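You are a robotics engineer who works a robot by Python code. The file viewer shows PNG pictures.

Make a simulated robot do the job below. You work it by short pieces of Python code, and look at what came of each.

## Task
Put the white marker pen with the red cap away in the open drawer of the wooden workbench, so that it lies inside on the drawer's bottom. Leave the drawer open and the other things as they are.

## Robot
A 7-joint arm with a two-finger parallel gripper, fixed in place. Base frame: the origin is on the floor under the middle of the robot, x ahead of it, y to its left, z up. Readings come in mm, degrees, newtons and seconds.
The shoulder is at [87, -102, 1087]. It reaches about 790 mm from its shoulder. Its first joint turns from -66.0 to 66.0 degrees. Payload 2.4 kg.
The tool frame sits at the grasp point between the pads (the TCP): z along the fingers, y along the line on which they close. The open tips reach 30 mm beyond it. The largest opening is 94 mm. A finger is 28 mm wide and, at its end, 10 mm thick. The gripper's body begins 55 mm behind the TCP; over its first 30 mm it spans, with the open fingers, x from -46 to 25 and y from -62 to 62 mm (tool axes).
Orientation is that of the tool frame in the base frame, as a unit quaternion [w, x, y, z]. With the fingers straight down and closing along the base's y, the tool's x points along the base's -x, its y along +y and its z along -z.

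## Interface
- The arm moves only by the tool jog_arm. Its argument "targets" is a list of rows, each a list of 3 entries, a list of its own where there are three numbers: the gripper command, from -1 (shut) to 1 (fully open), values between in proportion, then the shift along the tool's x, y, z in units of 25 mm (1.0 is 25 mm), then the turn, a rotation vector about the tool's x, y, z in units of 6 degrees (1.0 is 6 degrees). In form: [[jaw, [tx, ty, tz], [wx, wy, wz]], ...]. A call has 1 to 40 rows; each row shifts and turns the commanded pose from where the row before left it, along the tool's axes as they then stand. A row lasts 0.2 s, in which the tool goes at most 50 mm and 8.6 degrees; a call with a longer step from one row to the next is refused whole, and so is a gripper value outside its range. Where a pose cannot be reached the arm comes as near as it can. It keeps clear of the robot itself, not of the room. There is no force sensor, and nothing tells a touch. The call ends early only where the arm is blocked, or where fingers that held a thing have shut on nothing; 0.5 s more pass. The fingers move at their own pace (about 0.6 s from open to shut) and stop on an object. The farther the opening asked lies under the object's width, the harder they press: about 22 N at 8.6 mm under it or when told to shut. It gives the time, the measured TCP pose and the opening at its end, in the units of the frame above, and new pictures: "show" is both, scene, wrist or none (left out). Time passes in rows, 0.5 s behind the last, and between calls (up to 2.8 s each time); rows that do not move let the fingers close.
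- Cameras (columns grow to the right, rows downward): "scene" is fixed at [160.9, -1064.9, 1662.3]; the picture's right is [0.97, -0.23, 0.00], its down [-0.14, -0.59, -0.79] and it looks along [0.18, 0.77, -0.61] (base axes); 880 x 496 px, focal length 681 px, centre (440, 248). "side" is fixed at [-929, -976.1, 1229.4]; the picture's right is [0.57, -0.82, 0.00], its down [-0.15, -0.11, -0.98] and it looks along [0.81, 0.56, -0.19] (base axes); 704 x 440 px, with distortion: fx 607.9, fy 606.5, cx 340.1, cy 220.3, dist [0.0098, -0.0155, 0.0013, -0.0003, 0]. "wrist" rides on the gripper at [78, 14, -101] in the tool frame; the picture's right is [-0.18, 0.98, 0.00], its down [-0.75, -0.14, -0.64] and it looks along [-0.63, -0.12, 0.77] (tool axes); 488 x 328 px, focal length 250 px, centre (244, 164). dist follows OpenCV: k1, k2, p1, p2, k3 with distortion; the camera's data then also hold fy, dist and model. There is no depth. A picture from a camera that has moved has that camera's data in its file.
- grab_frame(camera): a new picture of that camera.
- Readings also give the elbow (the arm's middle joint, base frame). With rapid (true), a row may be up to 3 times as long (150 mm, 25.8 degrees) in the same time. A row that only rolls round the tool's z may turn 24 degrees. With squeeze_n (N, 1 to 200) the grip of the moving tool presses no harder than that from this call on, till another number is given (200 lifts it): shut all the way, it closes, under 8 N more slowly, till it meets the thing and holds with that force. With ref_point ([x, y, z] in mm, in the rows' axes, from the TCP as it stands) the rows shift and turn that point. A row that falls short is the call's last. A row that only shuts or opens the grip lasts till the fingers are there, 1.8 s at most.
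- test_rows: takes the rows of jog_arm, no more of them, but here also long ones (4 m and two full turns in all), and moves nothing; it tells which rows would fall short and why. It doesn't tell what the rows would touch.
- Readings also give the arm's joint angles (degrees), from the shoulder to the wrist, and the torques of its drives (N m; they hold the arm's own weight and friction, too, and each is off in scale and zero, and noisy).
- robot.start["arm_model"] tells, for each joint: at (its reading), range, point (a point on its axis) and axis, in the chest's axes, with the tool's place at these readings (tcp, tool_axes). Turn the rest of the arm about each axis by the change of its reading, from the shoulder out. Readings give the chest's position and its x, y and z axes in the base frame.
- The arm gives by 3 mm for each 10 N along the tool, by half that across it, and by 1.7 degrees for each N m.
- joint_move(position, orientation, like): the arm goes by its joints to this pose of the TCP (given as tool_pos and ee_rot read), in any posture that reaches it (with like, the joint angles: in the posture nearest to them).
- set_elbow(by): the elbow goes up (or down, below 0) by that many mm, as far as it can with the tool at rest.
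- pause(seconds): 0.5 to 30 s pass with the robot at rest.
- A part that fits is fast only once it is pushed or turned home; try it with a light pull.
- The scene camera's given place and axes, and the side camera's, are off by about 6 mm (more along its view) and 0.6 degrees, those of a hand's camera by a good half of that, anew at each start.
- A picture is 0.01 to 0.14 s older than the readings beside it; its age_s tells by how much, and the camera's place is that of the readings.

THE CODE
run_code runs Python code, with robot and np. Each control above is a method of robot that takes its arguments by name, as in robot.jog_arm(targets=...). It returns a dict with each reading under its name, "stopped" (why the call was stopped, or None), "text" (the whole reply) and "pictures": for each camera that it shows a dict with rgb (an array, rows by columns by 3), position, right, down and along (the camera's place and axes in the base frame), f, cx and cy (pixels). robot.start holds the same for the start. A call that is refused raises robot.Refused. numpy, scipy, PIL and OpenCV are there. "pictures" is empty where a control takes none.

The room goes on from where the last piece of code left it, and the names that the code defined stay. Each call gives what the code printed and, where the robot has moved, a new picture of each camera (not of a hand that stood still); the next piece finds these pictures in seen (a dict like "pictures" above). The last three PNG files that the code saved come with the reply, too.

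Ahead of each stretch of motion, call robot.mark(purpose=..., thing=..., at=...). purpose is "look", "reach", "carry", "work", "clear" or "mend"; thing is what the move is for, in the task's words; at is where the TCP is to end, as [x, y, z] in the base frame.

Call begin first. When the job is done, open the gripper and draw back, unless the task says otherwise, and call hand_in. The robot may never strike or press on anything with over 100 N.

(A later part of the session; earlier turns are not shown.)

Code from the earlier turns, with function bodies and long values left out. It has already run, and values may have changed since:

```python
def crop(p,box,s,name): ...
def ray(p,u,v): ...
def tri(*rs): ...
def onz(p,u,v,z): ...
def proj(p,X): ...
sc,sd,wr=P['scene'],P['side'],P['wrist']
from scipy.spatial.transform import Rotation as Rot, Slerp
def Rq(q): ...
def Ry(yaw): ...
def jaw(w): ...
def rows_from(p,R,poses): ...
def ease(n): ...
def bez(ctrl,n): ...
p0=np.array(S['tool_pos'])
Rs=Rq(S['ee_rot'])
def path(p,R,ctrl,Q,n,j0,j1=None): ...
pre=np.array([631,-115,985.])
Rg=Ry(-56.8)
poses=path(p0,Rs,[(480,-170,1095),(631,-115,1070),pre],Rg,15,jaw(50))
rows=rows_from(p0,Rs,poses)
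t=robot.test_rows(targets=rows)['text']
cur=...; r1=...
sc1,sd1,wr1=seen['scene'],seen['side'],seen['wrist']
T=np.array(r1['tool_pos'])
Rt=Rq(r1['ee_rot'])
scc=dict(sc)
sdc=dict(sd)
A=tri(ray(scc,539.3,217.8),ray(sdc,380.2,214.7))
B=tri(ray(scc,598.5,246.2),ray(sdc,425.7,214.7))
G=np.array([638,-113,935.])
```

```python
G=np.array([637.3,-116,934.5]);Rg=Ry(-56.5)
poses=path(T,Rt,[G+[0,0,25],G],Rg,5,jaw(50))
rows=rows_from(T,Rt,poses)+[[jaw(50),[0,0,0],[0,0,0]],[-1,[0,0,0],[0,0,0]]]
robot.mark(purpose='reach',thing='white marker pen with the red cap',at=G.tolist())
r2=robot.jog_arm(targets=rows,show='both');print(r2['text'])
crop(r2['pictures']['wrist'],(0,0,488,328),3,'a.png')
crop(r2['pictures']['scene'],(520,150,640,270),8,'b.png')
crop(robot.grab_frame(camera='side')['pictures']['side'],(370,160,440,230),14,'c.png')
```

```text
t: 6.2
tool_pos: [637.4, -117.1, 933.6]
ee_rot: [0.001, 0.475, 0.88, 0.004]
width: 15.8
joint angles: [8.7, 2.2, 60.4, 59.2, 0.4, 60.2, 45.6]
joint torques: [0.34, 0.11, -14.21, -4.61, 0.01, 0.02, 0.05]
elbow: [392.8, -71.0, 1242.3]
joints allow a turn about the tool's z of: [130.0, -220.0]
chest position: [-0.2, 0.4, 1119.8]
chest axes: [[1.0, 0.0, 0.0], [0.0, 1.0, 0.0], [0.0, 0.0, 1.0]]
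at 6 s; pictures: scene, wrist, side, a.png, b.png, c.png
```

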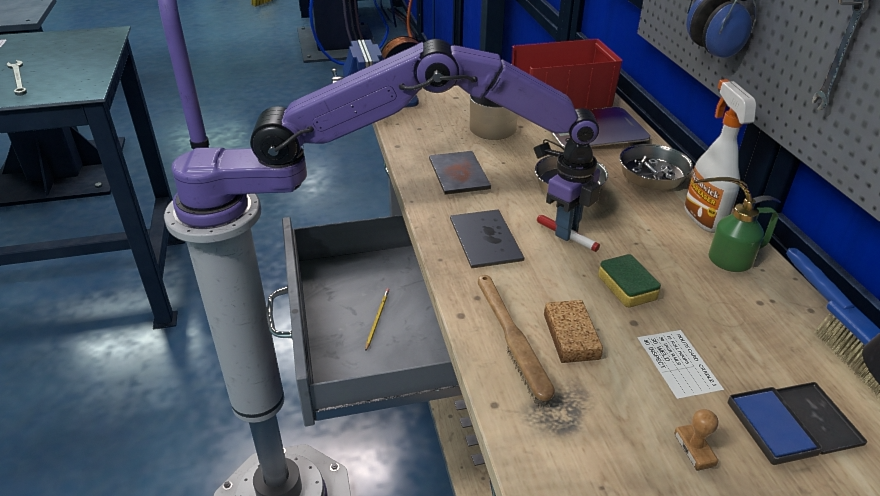

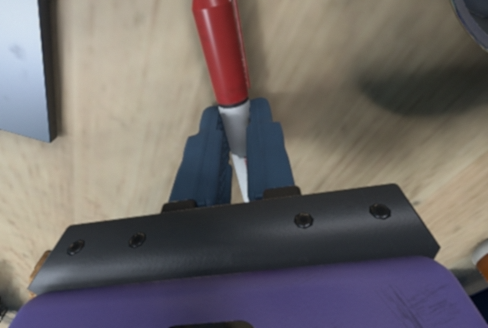

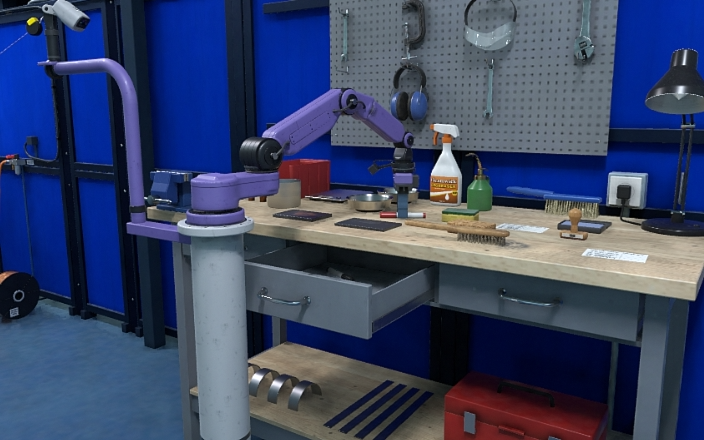

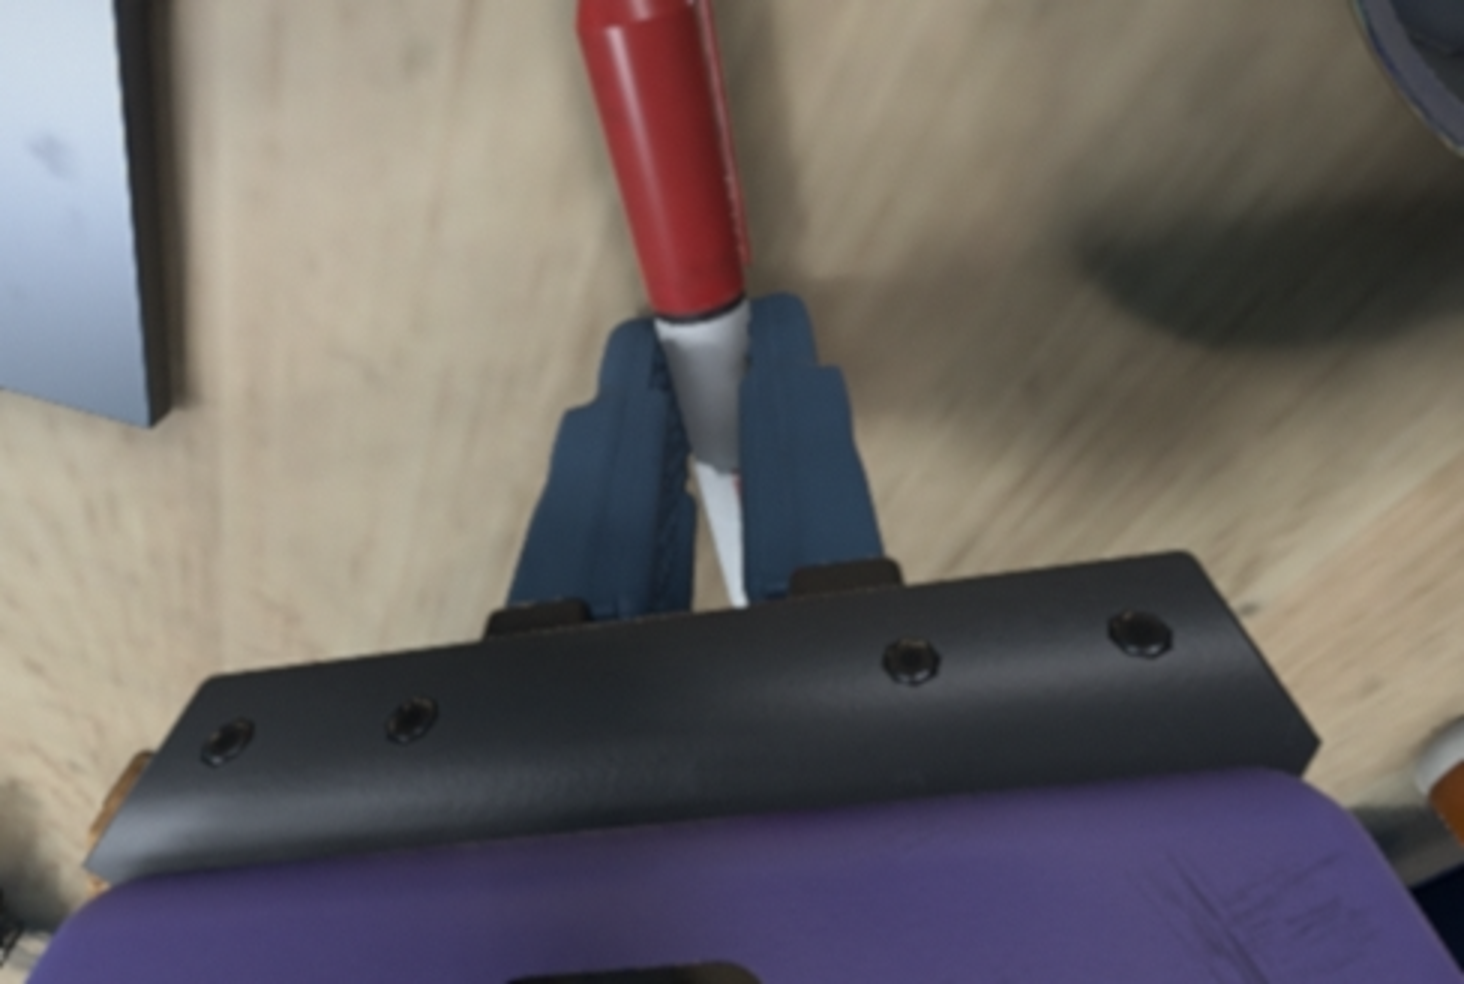

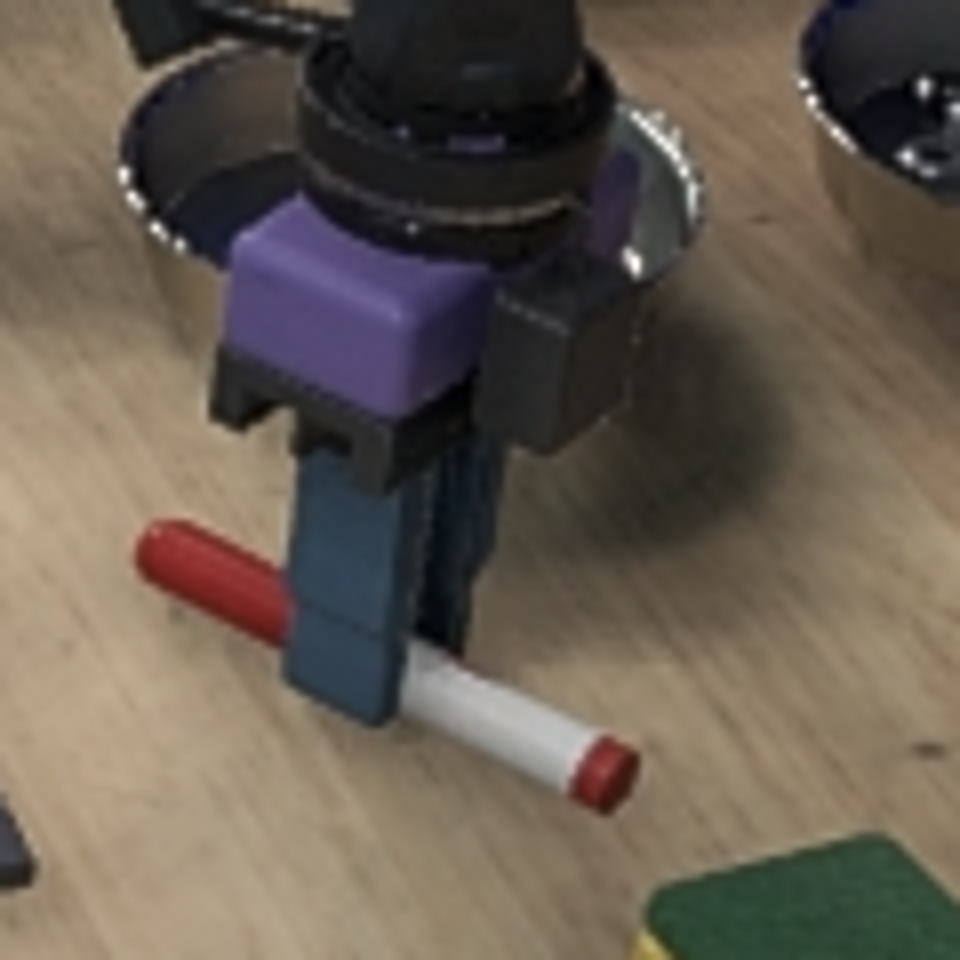

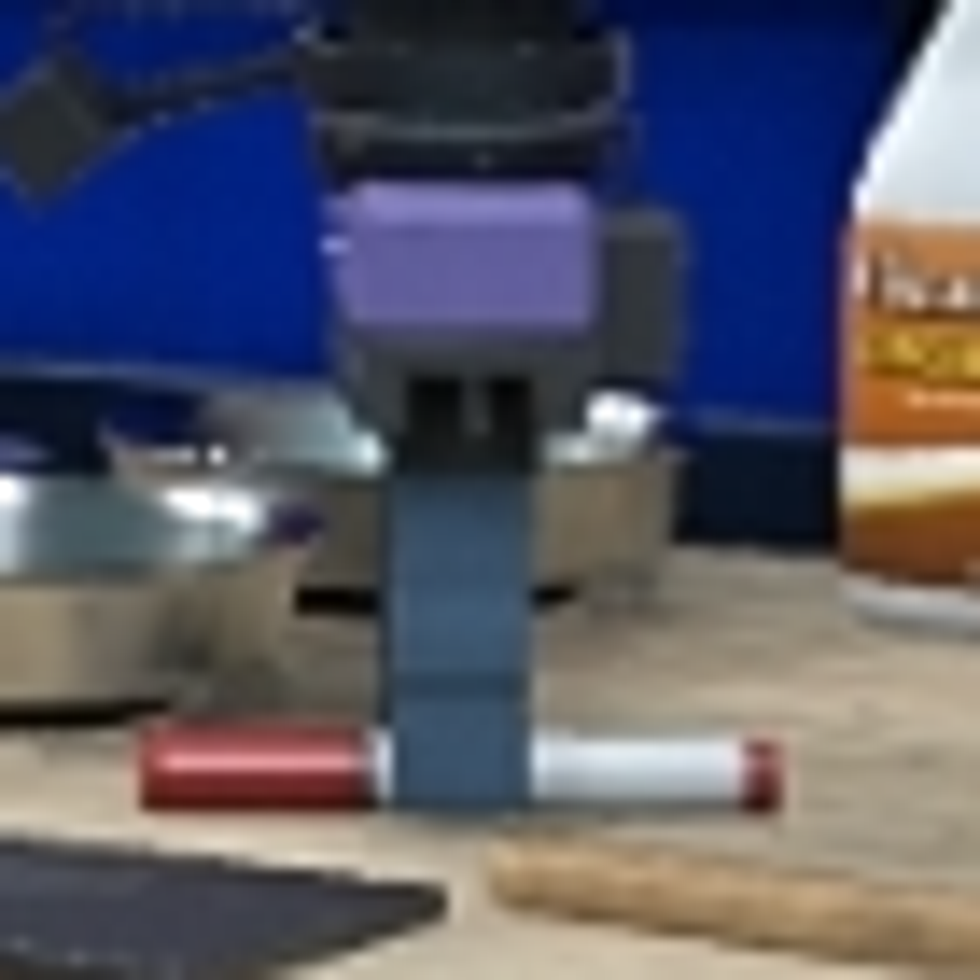

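```python
T2=np.array(r2['tool_pos']);R2=Rq(r2['ee_rot'])
D=np.array([255,-241,850.]);Rd=Ry(0)
n=20
pts=bez([T2,T2+[0,0,130],(430,-185,1060),(235,-247,1070),(255,-241,990),D],n)
sl=Slerp([0,1],Rot.concatenate([R2,Rd]))
u=np.clip((np.arange(1,n+1)-2)/13,0,1);u=3*u*u-2*u**3
poses=[(pts[i],sl(u[i]),-1) for i in range(n)]
for p,R,_ in poses: print(p.round(),'tail',(p+R.apply([-68,0,32])).round())
rows=rows_from(T2,R2,poses)
ms=max(np.linalg.norm(r[1])*25 for r in rows);mr=max(np.linalg.norm(r[2])*6 for r in rows);print(ms,mr)
ok=all(not((q:=p+R.apply([-68,0,32]))[0]>335 and q[2]<925) for p,R,_ in poses[3:])
t=robot.test_rows(targets=rows+[[-1,[0,0,2.4],[0,0,0]]])['text'];print(t,ok)
if 'every row' in t and ok and ms<50 and mr<8.6:
    robot.mark(purpose='carry',thing='white marker pen with the red cap',at=[255,-241,791])
    r3=robot.jog_arm(targets=rows,show='both');print(r3['text'])
    crop(r3['pictures']['wrist'],(0,0,488,328),3,'a.png')
    crop(r3['pictures']['scene'],(290,250,470,420),6,'b.png')
```

```text
[ 636. -117.  947.] tail [ 674. -174.  915.]
[ 632. -119.  964.] tail [ 669. -176.  932.]
[ 621. -123.  984.] tail [ 659. -179.  952.]
[ 602. -129. 1003.] tail [ 643. -183.  970.]
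[ 577. -137. 1018.] tail [ 622. -188.  986.]
[ 547. -147. 1029.] tail [ 596. -194.  997.]
[ 514. -157. 1038.] tail [ 568. -199. 1006.]
[ 479. -169. 1043.] tail [ 537. -204. 1011.]
[ 442. -181. 1046.] tail [ 504. -209. 1014.]
[ 405. -193. 1045.] tail [ 469. -214. 1013.]
[ 368. -205. 1041.] tail [ 434. -220. 1009.]
[ 332. -216. 1032.] tail [ 399. -225. 1000.]
[ 300. -226. 1016.] tail [ 368. -231.  984.]
[ 275. -234.  992.] tail [ 343. -236.  960.]
[ 262. -239.  962.] tail [ 330. -239.  930.]
[ 256. -241.  932.] tail [ 324. -241.  900.]
[ 255. -241.  905.] tail [ 323. -241.  873.]
[ 255. -241.  882.] tail [ 323. -241.  850.]
[ 255. -241.  863.] tail [ 323. -241.  831.]
[ 255. -241.  850.] tail [ 323. -241.  818.]
39.211138171456454 6.53167593184802
every row is in reach True
t: 10.6
tool_pos: [255.0, -239.6, 852.7]
ee_rot: [-0.001, -0.002, 1.0, 0.001]
width: 15.8
joint angles: [40.7, 3.9, 41.6, 143.4, 0.8, -4.9, -45.6]
joint torques: [0.69, -0.17, -7.07, 0.02, 0.06, -0.03, -0.01]
elbow: [251.7, -237.5, 1318.2]
joints allow a turn about the tool's z of: [360.0, -150.0]
chest position: [-0.2, 0.4, 1119.8]
chest axes: [[1.0, 0.0, 0.0], [0.0, 1.0, 0.0], [0.0, 0.0, 1.0]]
at 11 s; pictures: scene, wrist, side, a.png, b.png
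```

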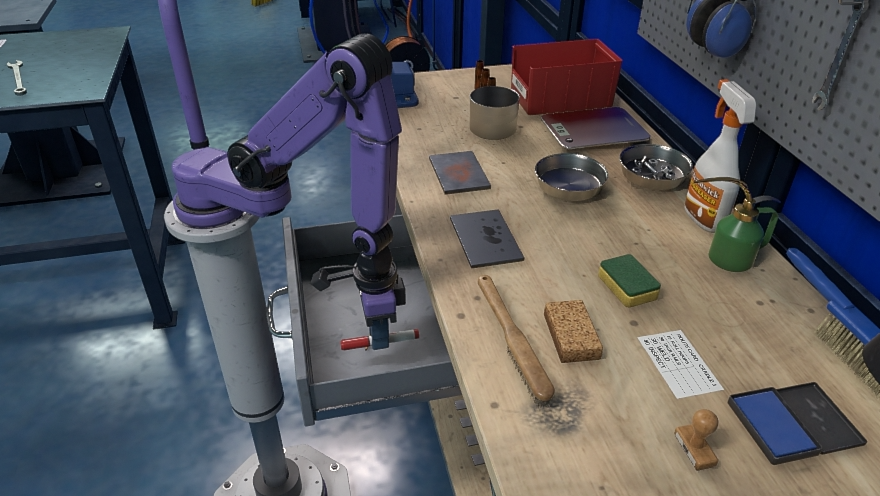

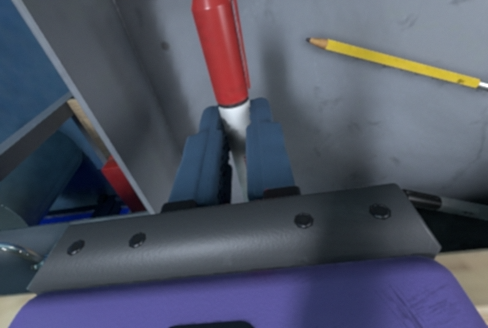

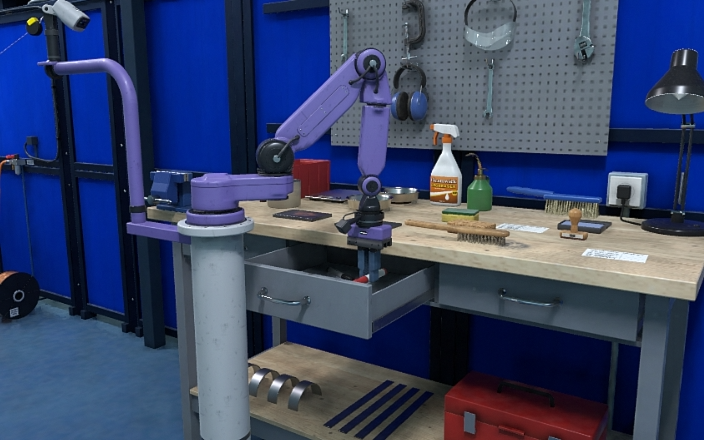

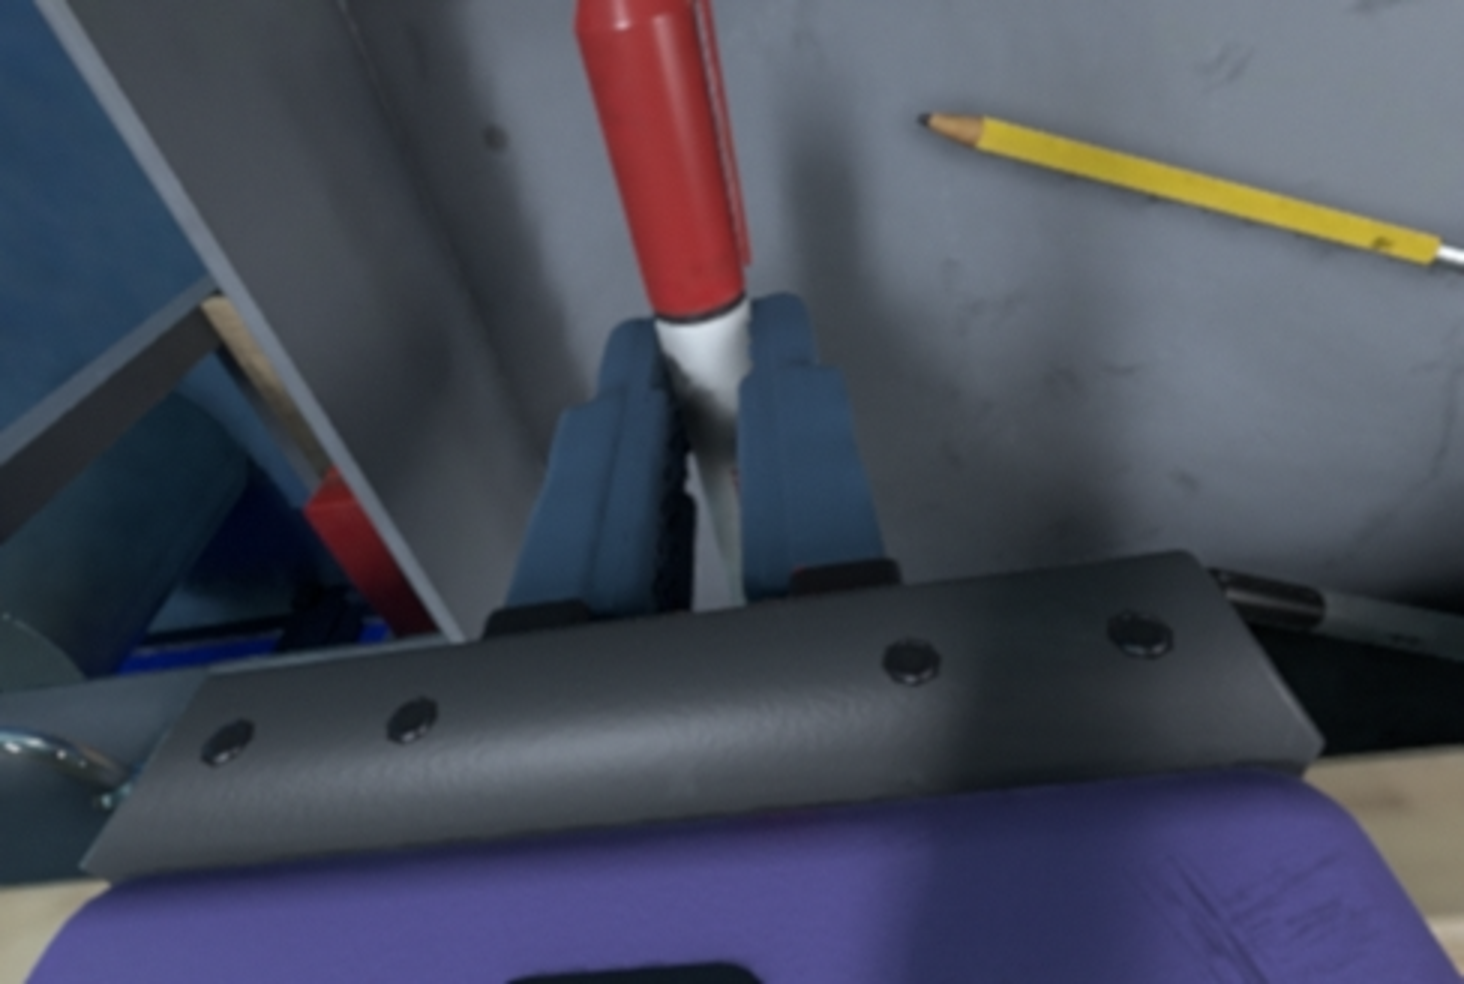

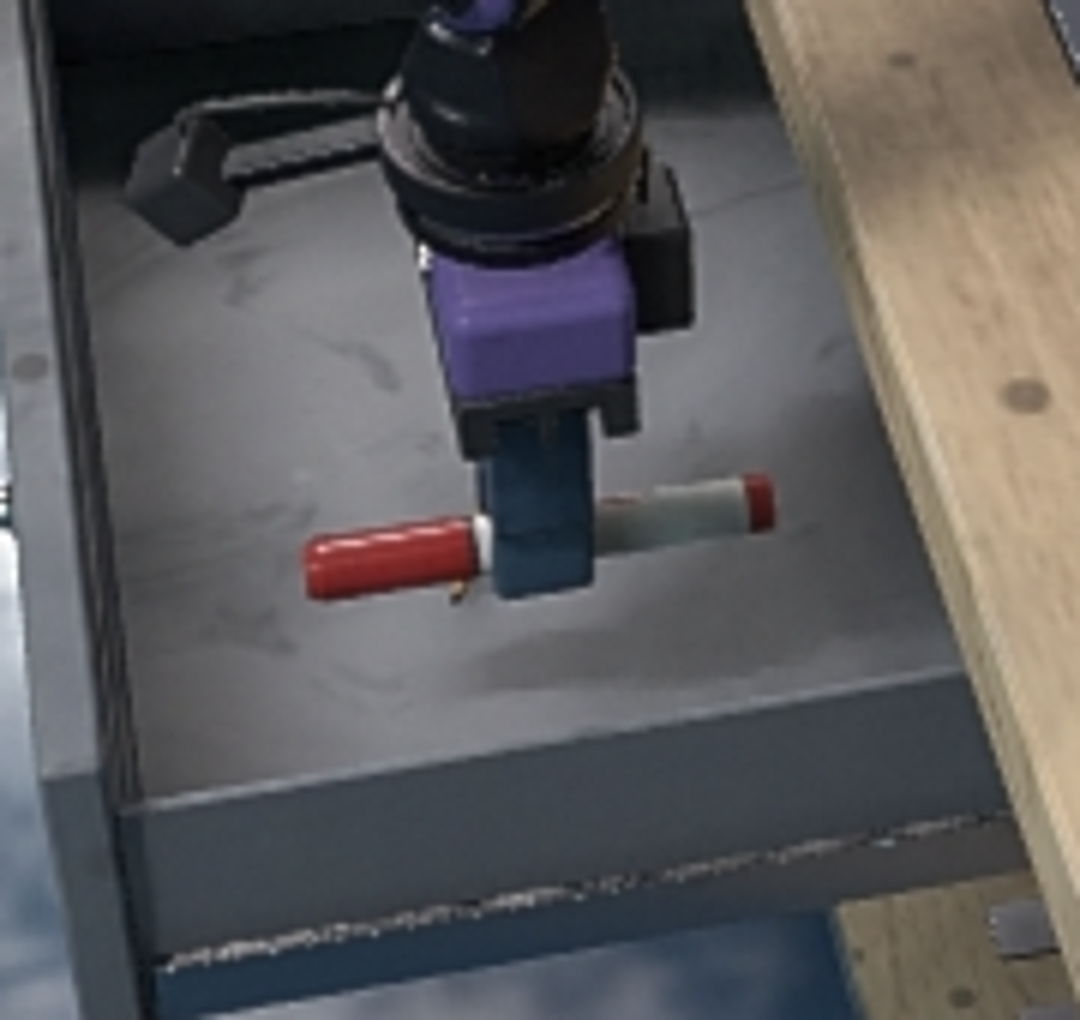

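```python
g=robot.grab_frame(camera='wrist');print(g['text'])
wr3=g['pictures']['wrist'];sc3=seen['scene']
print(wr3['position'],r3['pictures']['wrist']['position'])
crop(wr3,(290,20,350,60),15,'a.png');crop(wr,(275,10,335,50),15,'b.png')
T3=np.array(g.get('tool_pos',r3['tool_pos']));R3=Rq(g.get('ee_rot',r3['ee_rot']))
for dx in(-14,14):
    X=T3+R3.apply([dx,-18,30]);print(dx,((proj(scc,X)-[290,250])*6).round(),((proj(sc,X)-[290,250])*6).round())
w=ray(wr3,918/3,119/3)
print('tip wr3+scc',tri(w,ray(scc,290+455/6,250+603/6)))
print('tip wr3+sc',tri(w,ray(sc,290+455/6,250+603/6)))
print('tip wr3+wr',tri(w,ray(wr,289,24.5)))
print('ferrule wr3+wr',tri(ray(wr3,1437/3,252/3),ray(wr,751/2,92/2)))
print('ferrule wr3+scc',tri(ray(wr3,1437/3,252/3),ray(scc,250+541/4,190+424/4)))
print('spot',tri(ray(wr3,495/3,138/3),ray(wr,443/2,55/2)))
print('wall top',onz(wr3,70/3,0,838),onz(wr3,465/3,640/3,838),'wall foot',onz(wr3,340/3,0,758),onz(wr3,520/3,420/3,758))
```

```text
taken
[ 178.2 -225.9  953.7] [ 178.2 -225.9  953.7]
-14 [597. 602.] [614. 595.]
14 [499. 619.] [516. 612.]
tip wr3+scc (array([ 233.1, -190.5,  761.8]), [1.9, 1.9])
tip wr3+sc (array([ 230.1, -191.4,  762.4]), [0.9, 0.9])
tip wr3+wr (array([ 237.5, -187. ,  739.4]), [0.1, 0.1])
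ferrule wr3+wr (array([293.9, -48.2, 751.2]), [0.1, 0.1])
ferrule wr3+scc (array([294.2, -47.8, 755.3]), [3.3, 3.3])
spot (array([ 220.8, -296.2,  745. ]), [0.2, 0.2])
wall top [ 176.3 -312.8  838. ] [ 307.5 -314.3  838. ] wall foot [ 185.4 -314.6  758. ] [ 298.3 -315.2  758. ]
at 11 s; pictures: a.png, b.png
```

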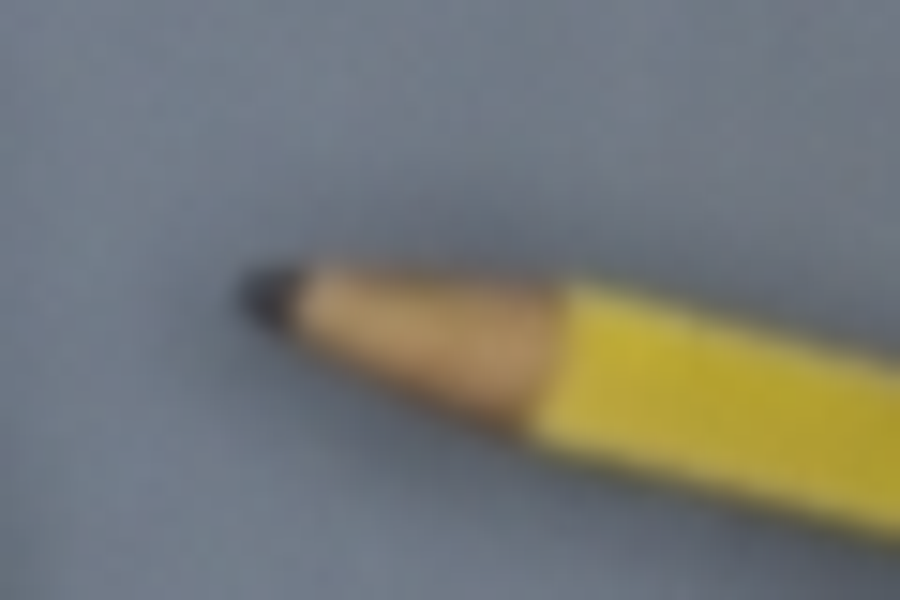

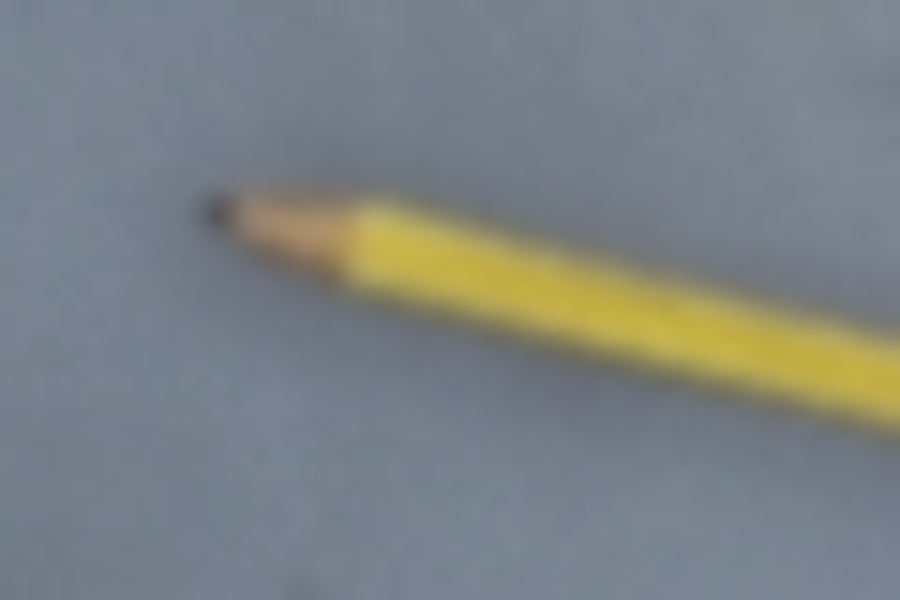

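```python
for z in (745,750,755,760,765):
    L=lambda p,a,b,dz=0:np.linalg.norm((onz(p,*a,z+dz)-onz(p,*b,z))[:2])
    print(z,L(wr3,(290+272/15,20+298/15),(1437/3,252/3)),L(wr,(275+217/15,10+210/15),(751/2,92/2)),'|',L(wr3,(165,46),(1437/3,252/3),-4),L(wr,(221.5,27.5),(751/2,92/2),-4))
crop(wr3,(440,60,488,100),15,'a.png');crop(wr,(350,30,398,70),15,'b.png');crop(sc1,(350,280,405,355),13,'c.png')
```

```text
745 156.0446730907531 153.7735022687589 | 265.73996688492304 261.9472656852902
750 152.32875631344203 152.2503530373575 | 259.3514410987531 259.1597383854213
755 148.52087395379817 150.4649128534623 | 252.99142277950853 256.31521609143687
760 144.84422667127606 148.75768887691152 | 246.63140513730198 253.40333462683554
765 141.12831041290053 147.05050152923656 | 240.43462728983113 250.49145694015198
at 11 s; pictures: a.png, b.png, c.png
```

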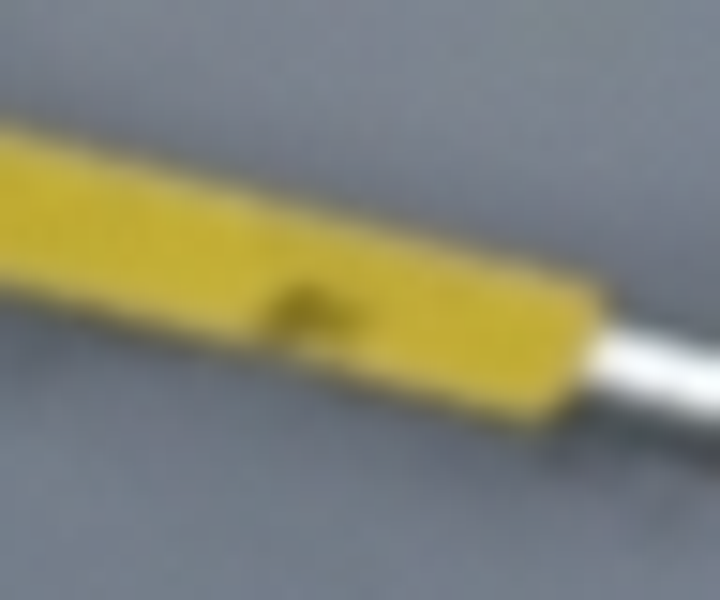

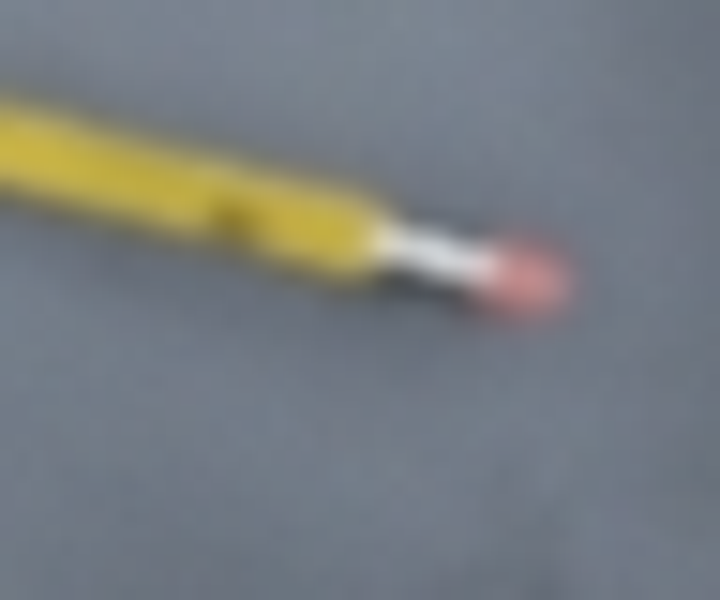

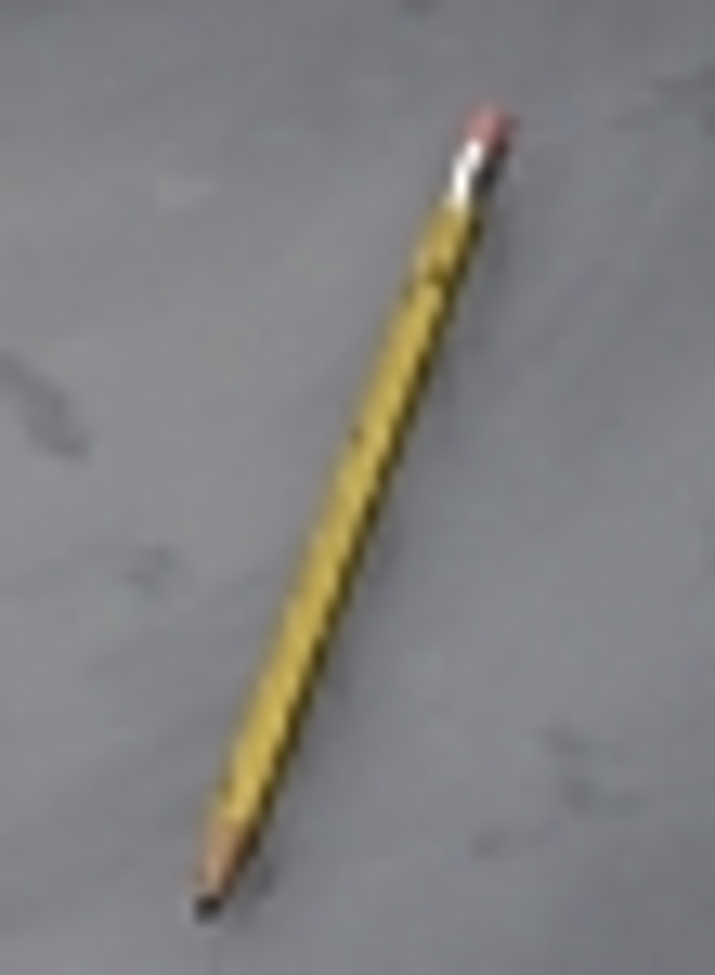

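```python
from scipy.optimize import least_squares
wr2=r2['pictures']['wrist']
tp=[(p0,Rs),(T,Rt),(T2,R2),(T3,R3)];wc=[wr,wr1,wr2,wr3]
obs={
'lead':[(3,290+272/15,20+298/15),(0,275+217/15,10+210/15),('sc',350+208/13,280+905/13)],
'cone':[(3,290+552/15,20+360/15),(0,275+355/15,10+243/15),('sc',350+236/13,280+828/13)],
'ferr':[(3,440+578/15,60+357/15),(0,350+376/15,30+240/15),('sc',350+458/13,280+212/13)],
'eras':[(0,350+527/15,30+280/15),('sc',350+487/13,280+125/13)],
'mark':[(3,440+312/15,60+315/15),(0,350+235/15,30+220/15)],
'spot':[(3,165,46),(0,221.5,27.5)],
'k1':[('sc',250+843/4,190+504/4),(0,487/2,328/2)],
'k2':[('sc',250+909/4,190+432/4),(0,539/2,357/2)],
'plate':[(1,305/3,321/3),(2,150/3,428/3),('sc',524.2,257.8),('sd',401.8,223.4)],
}
fing=[(0,(-13,-57,30),'sc',250+366/4,190+285/4),(0,(13,-57,30),'sc',250+444/4,190+274/4)]
fing=[(0,(0,-57,30),'sc',250+405/4,190+281/4),(0,(0,-57,30),'sd',320+558/8,90+727/8),
(1,(0,25,30),'sc',520+441/8,130+614/8),(1,(0,-35,30),'sd',370+447.5/14,160+590/14),
(2,(0,-18,30),'sc',520+332/8,150+706/8),(2,(0,-18,30),'sd',370+462/14,160+815/14),
(3,(0,-18,30),'sc',290+545/6,250+594/6)]
names=list(obs)
def cam(k,x):
    if k in('sc','sd'):
        b=sc if k=='sc' else sd;e=x[0:6] if k=='sc' else x[6:12];c=dict(b);Q=Rot.from_rotvec(e[3:],degrees=True)
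        c['position']=b['position']+e[:3]
    else:
        b=wc[k];c=dict(b);p,R=tp[k];e=x[12:18];h=x[18+6*k:24+6*k]
        H=Rot.from_rotvec(h[3:],degrees=True);Q=H*Rot.from_rotvec(R.apply(e[3:]),degrees=True)
        c['position']=p+h[:3]+H.apply(b['position']-p+R.apply(e[:3]))
    for a in('right','down','along'):c[a]=Q.apply(np.array(b[a]))
    return c
def fit():
    N=18+6*len(tp);names=list(obs)
    sig=np.r_[[5]*3,[.5]*3,[5]*3,[.5]*3,[2.5]*3,[.3]*3,([1]*3+[.25]*3)*len(tp)]
    def res(x):
        C={k:cam(k,x) for k in ['sc','sd']+list(range(len(tp)))};r=list(x[:N]/sig);X=dict(zip(names,x[N:].reshape(-1,3)))
        for n in names:
            for k,u,v in obs[n]: r+=list((proj(C[k],X[n])-[u,v])/0.5)
        for i,l,k,u,v in fing:
            p,R=tp[i];h=x[18+6*i:24+6*i];r+=list((proj(C[k],p+h[:3]+R.apply(l))-[u,v])/0.7)
        r+=[(X[n][2]-X['lead'][2])/0.7 for n in('cone','ferr','eras')]+[(X['spot'][2]+3.7-X['lead'][2])/0.7,(X['mark'][2]-3.3-X['lead'][2])/0.7]
        return np.array(r)
    x0=np.r_[np.zeros(N),np.concatenate([tri(*[ray(cam(k,np.zeros(N)),u,v) for k,u,v in obs[n]])[0] for n in names])]
    s=least_squares(res,x0);cov=np.linalg.inv(s.jac.T@s.jac);sdv=np.sqrt(np.diag(cov))
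    print('cost',s.cost,len(s.fun)-len(x0));print(s.x[:N].reshape(-1,6).round(2))
    for i,n in enumerate(names):print(n,s.x[N+3*i:N+3*i+3].round(1),sdv[N+3*i:N+3*i+3].round(1))
    return s
s=fit();print(s.fun[42:].round(1))
crop(robot.grab_frame(camera='scene')['pictures']['scene'],(290,250,470,420),6,'b.png')
```

```text
cost 5.236611198289896 38
[[ 2.87 -2.39  3.81 -0.18 -0.33  0.15]
 [-0.24  0.31  1.16  0.01 -0.09 -0.22]
 [-1.38  1.11 -1.35 -0.09 -0.11 -0.  ]
 [-0.31 -0.19 -0.72  0.06 -0.07  0.03]
 [-0.29  0.11 -0.16  0.02  0.06 -0.06]
 [ 0.12 -0.15 -0.07 -0.   -0.02  0.05]
 [ 0.37  0.31  0.75  0.01  0.   -0.03]]
lead [ 236.5 -185.9  754.4] [1.2 1.9 2.3]
cone [ 242.  -172.1  754.4] [1.2 2.  2.4]
ferr [295.5 -47.6 754.4] [1.4 2.6 2.4]
eras [302.9 -30.2 754.4] [1.5 2.7 2.4]
mark [288.9 -65.1 757.5] [1.4 2.6 2.4]
spot [ 222.3 -293.2  750.6] [1.2 1.8 2.4]
k1 [ 385.4 -288.5  902.4] [1.2 1.7 2. ]
k2 [ 423.4 -252.4  902.7] [1.3 1.9 2.1]
plate [ 532.7 -173.   907.9] [1.3 1.4 1.4]
[-0.  -0.1  0.3  0.1 -0.   0.3  0.3  0.3 -0.2 -0.2 -0.5  0.5 -0.2 -0.3
  0.   0.2  0.2 -0.8  0.2  0.   0.1  0.4  0.3  0.3 -0.6 -0.3 -0.2 -0.1
  0.5  0.2 -0.   0.   0.   0.   0.1 -0.1 -0.  -0.1 -0.2 -0.1  0.1  0.1
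  0.2  0.1 -0.  -0.1  0.5 -0.5 -0.3 -0.2 -0.7 -0.5  0.6  0.   0.5 -0.1
 -0.2  0.2 -0.2  0.5  0.   0.   0.1 -0.1 -0.2]
at 11 s; pictures: b.png
```

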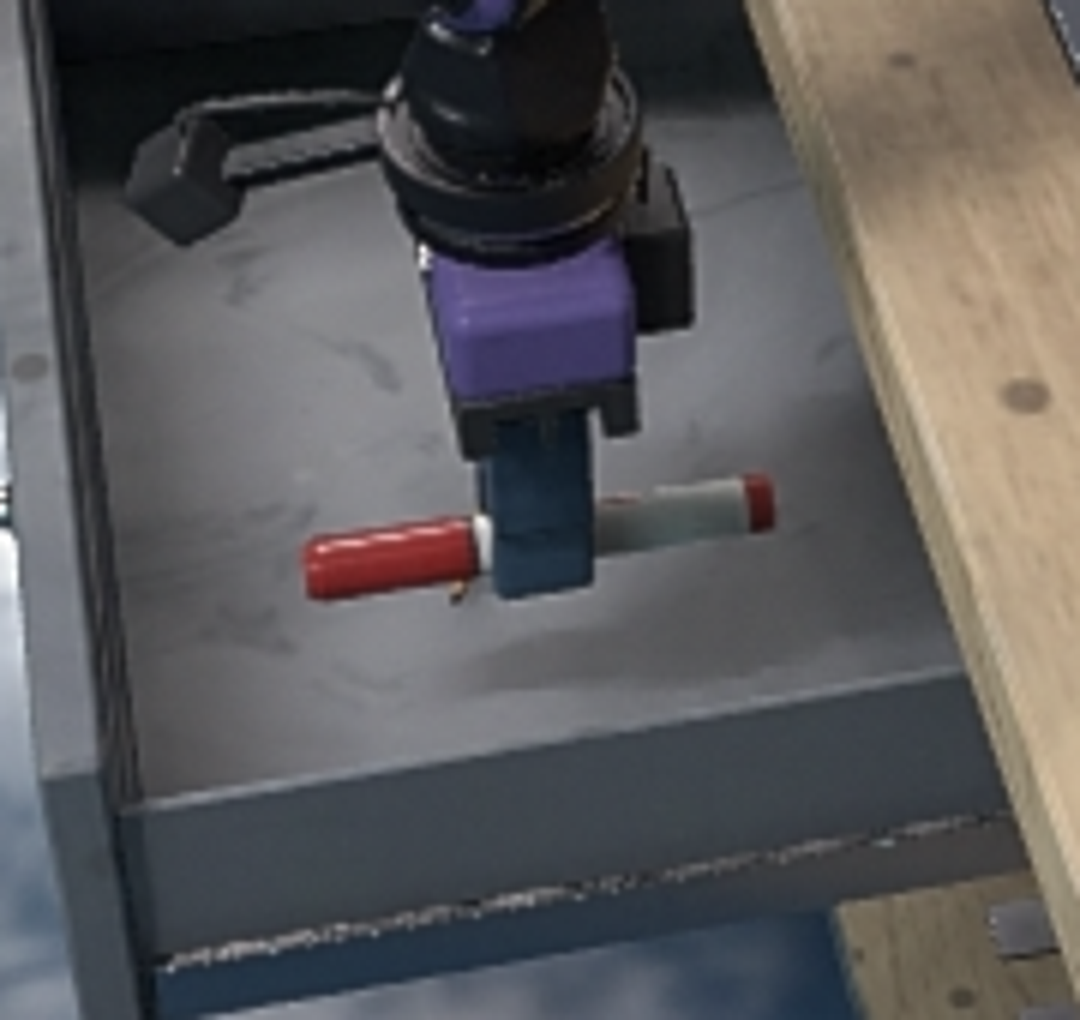

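```python
E=np.array([255,-238.5,783.])
poses=path(T3,R3,[E],Rd,6,-1)
rows=rows_from(T3,R3,poses)
t=robot.test_rows(targets=rows)['text'];print(t)
if 'every row' in t:
    robot.mark(purpose='carry',thing='white marker pen with the red cap',at=E.tolist())
    r4=robot.jog_arm(targets=rows,show='both');print(r4['text'])
    crop(r4['pictures']['wrist'],(0,0,488,328),3,'a.png')
    crop(r4['pictures']['scene'],(290,250,470,420),6,'b.png')
```

```text
every row is in reach
t: 12.3
tool_pos: [252.8, -238.0, 781.1]
ee_rot: [-0.002, 0.002, 1.0, 0.0]
width: 15.8
joint angles: [40.6, 4.3, 59.5, 136.7, 0.2, -16.1, -44.9]
joint torques: [0.27, 0.1, -8.17, 0.39, 0.01, 0.0, -0.01]
elbow: [290.3, -276.1, 1248.7]
joints allow a turn about the tool's z of: [230.0, -140.0]
chest position: [-0.2, 0.4, 1119.8]
chest axes: [[1.0, 0.0, 0.0], [0.0, 1.0, 0.0], [0.0, 0.0, 1.0]]
at 12 s; pictures: scene, wrist, side, a.png, b.png
```

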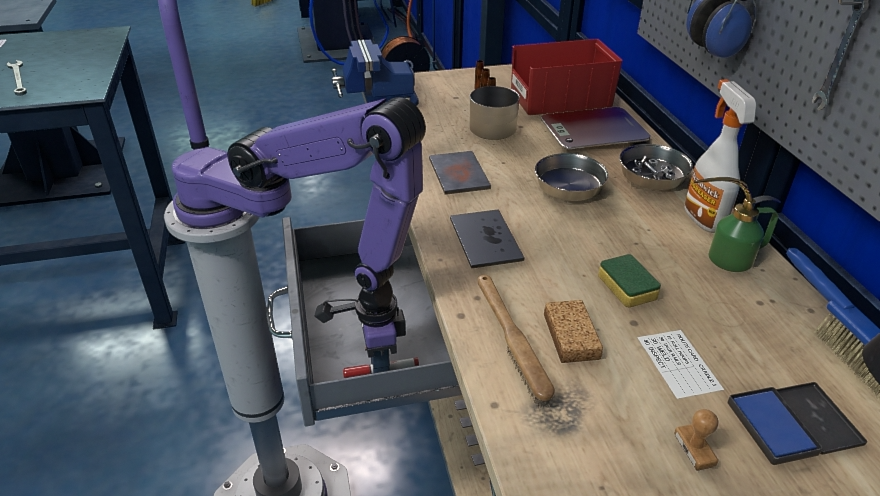

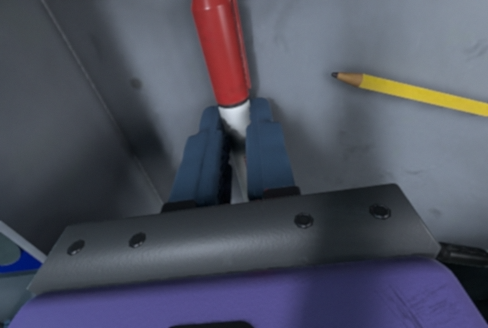

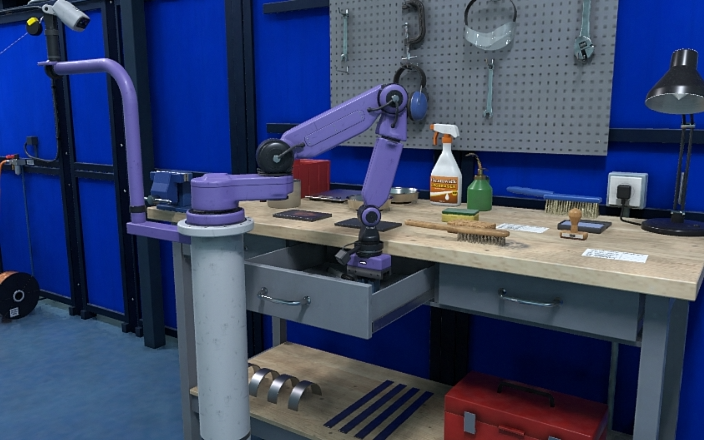

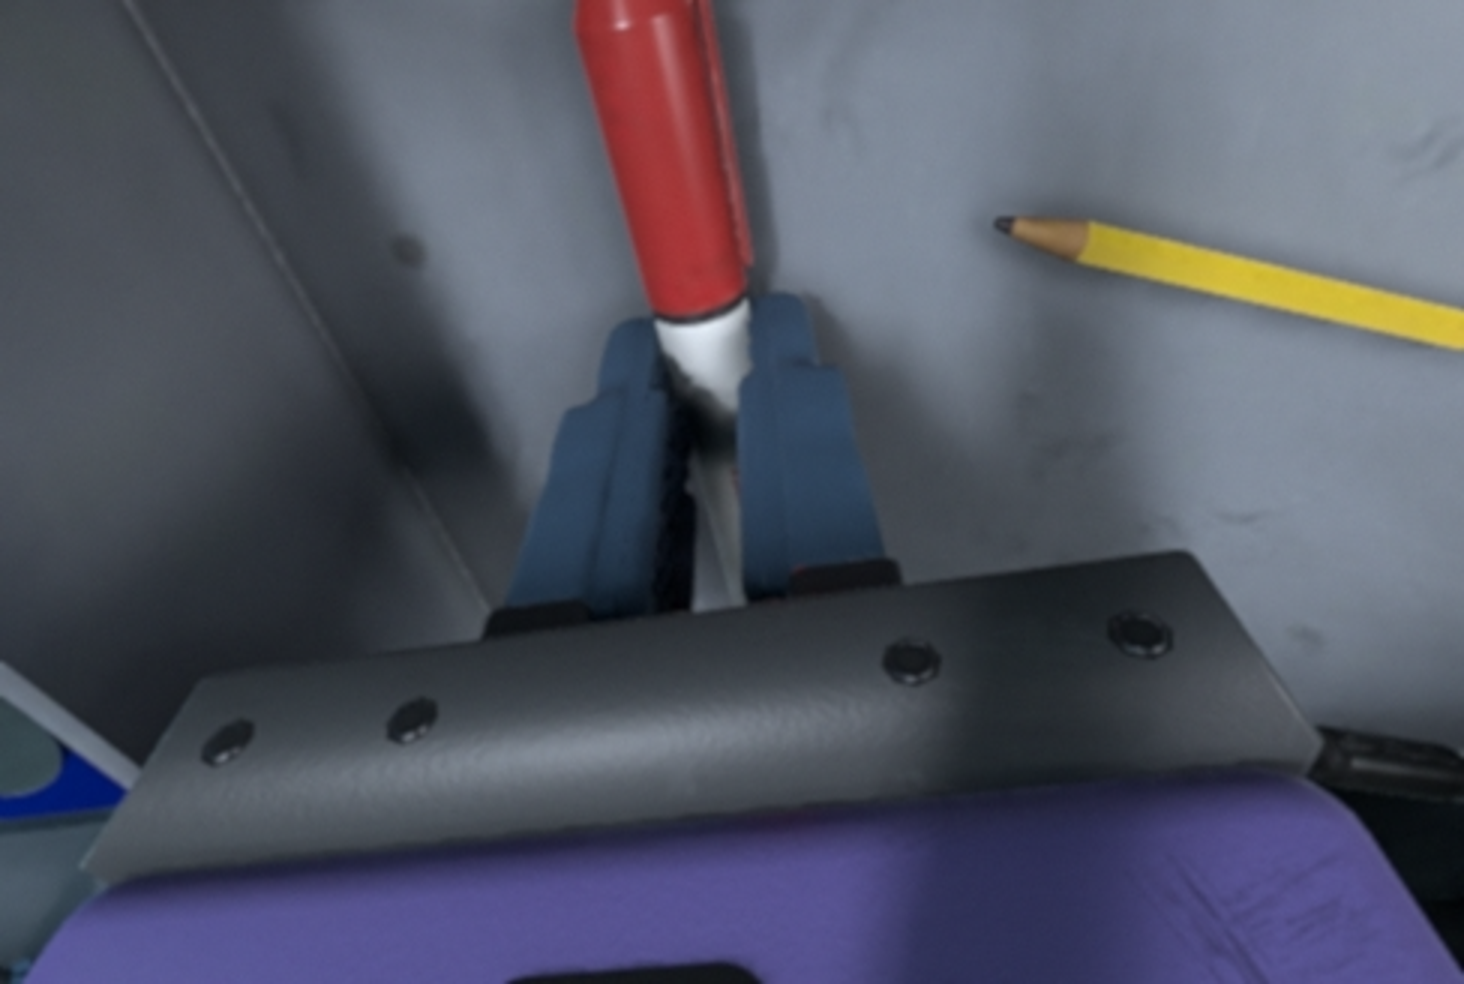

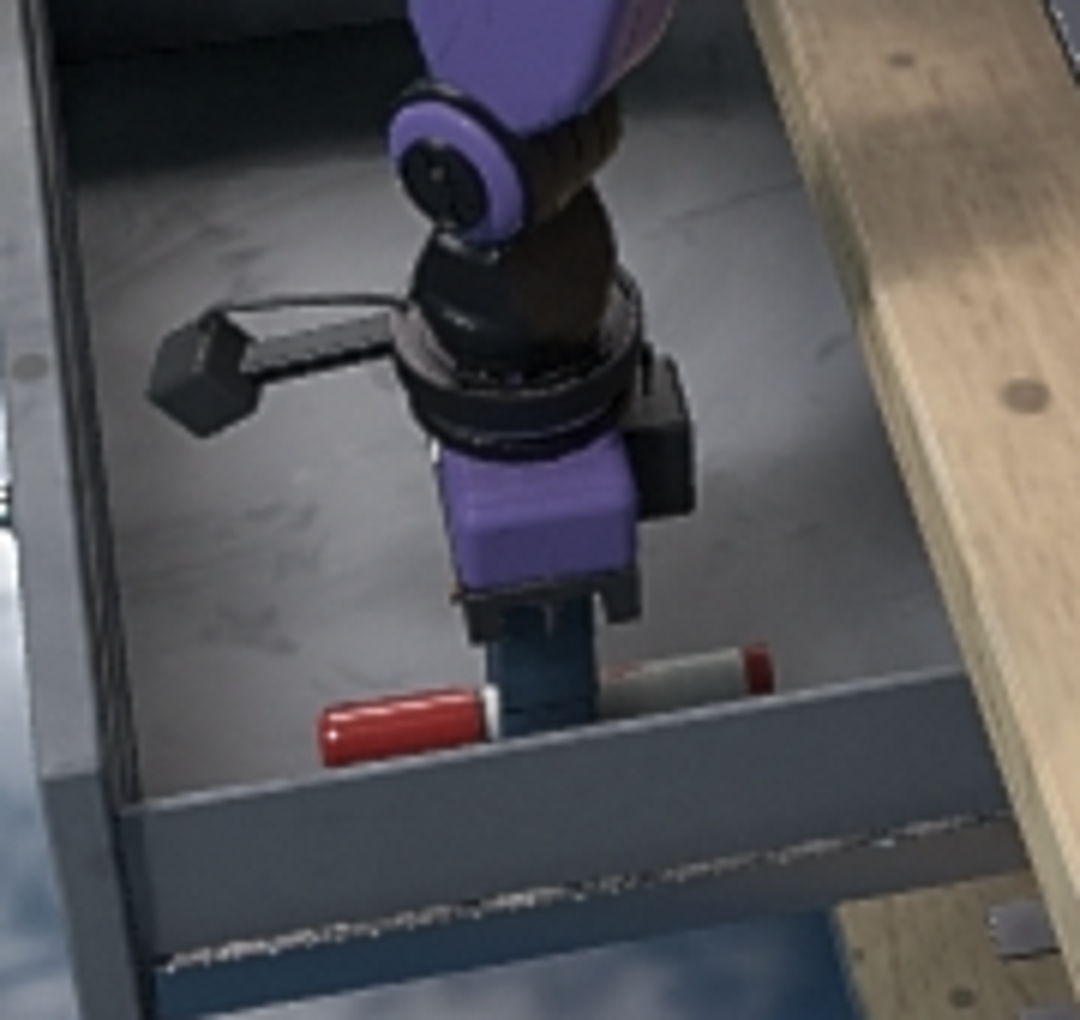

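```python
T4=np.array(r4['tool_pos']);R4=Rq(r4['ee_rot']);wr4=r4['pictures']['wrist']
tp.append((T4,R4));wc.append(wr4)
obs['lead'].append((4,1004/3,225/3));obs['cone'].append((4,1084/3,242/3));obs['spot'].append((4,407/3,250/3))
obs['m2']=[(3,1186/3,480/3),(4,1306/3,636/3)]
obs['m3']=[(3,1122/3,370/3),(4,1240/3,517/3)]
s=fit()
```

```text
cost 7.420944635454587 46
[[ 2.92 -3.53  4.66 -0.17 -0.29  0.16]
 [-0.36  0.43  1.27  0.   -0.09 -0.23]
 [-1.59  1.28 -1.88 -0.13  0.01 -0.01]
 [-0.51 -0.13 -0.67  0.11 -0.05  0.01]
 [-0.35  0.07 -0.16  0.01  0.06 -0.06]
 [ 0.05 -0.12 -0.15  0.   -0.02  0.03]
 [-0.24  0.83  0.07  0.02  0.08 -0.07]
 [ 0.94 -0.53  0.67 -0.03 -0.01  0.08]]
lead [ 235.8 -184.9  752.9] [1.1 1.7 2. ]
cone [ 241.5 -170.8  753. ] [1.1 1.8 2. ]
ferr [295.3 -45.8 752.9] [1.3 2.3 2. ]
eras [302.6 -28.4 752.9] [1.4 2.3 2.1]
mark [288.7 -63.4 756. ] [1.4 2.2 2.1]
spot [ 221.6 -292.7  749.1] [1.1 1.6 2. ]
k1 [ 385.3 -288.   901.7] [1.2 1.7 1.9]
k2 [ 423.4 -251.8  902. ] [1.3 1.8 2. ]
plate [ 532.6 -173.1  907.8] [1.3 1.4 1.4]
m2 [374.3 -94.  747.2] [4.  3.1 3.9]
m3 [ 323.9 -122.5  746.2] [2.7 2.5 3.4]
at 12 s; pictures: none, as the robot has not moved
```

```python
U=np.array([265,-245,1040.])
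poses=path(T4,R4,[T4+[0,0,130],U],Rd,10,jaw(38))
poses=[(p,R,jaw(38) if p[2]<900 else 1.0) for p,R,_ in poses]
rows=[[jaw(38),[0,0,0],[0,0,0]]]+rows_from(T4,R4,poses)
t=robot.test_rows(targets=rows)['text'];print(t)
if 'every row' in t:
    robot.mark(purpose='clear',thing='white marker pen with the red cap',at=U.tolist())
    r5=robot.jog_arm(targets=rows,show='both');print(r5['text'])
    crop(r5['pictures']['wrist'],(0,0,488,328),3,'a.png')
    crop(r5['pictures']['scene'],(250,190,490,440),4,'b.png')
```

```text
every row is in reach
t: 15.3
tool_pos: [265.2, -245.2, 1041.3]
ee_rot: [0.003, -0.001, 1.0, -0.003]
width: 93.5
joint angles: [40.1, 4.1, -1.5, 137.1, 0.0, 43.9, -44.4]
joint torques: [0.13, 0.23, -4.28, -3.93, -0.03, -0.05, 0.07]
elbow: [114.8, -98.6, 1416.2]
joints allow a turn about the tool's z of: [230.0, -140.0]
chest position: [-0.2, 0.4, 1119.8]
chest axes: [[1.0, 0.0, 0.0], [0.0, 1.0, 0.0], [0.0, 0.0, 1.0]]
at 15 s; pictures: scene, wrist, side, a.png, b.png
```

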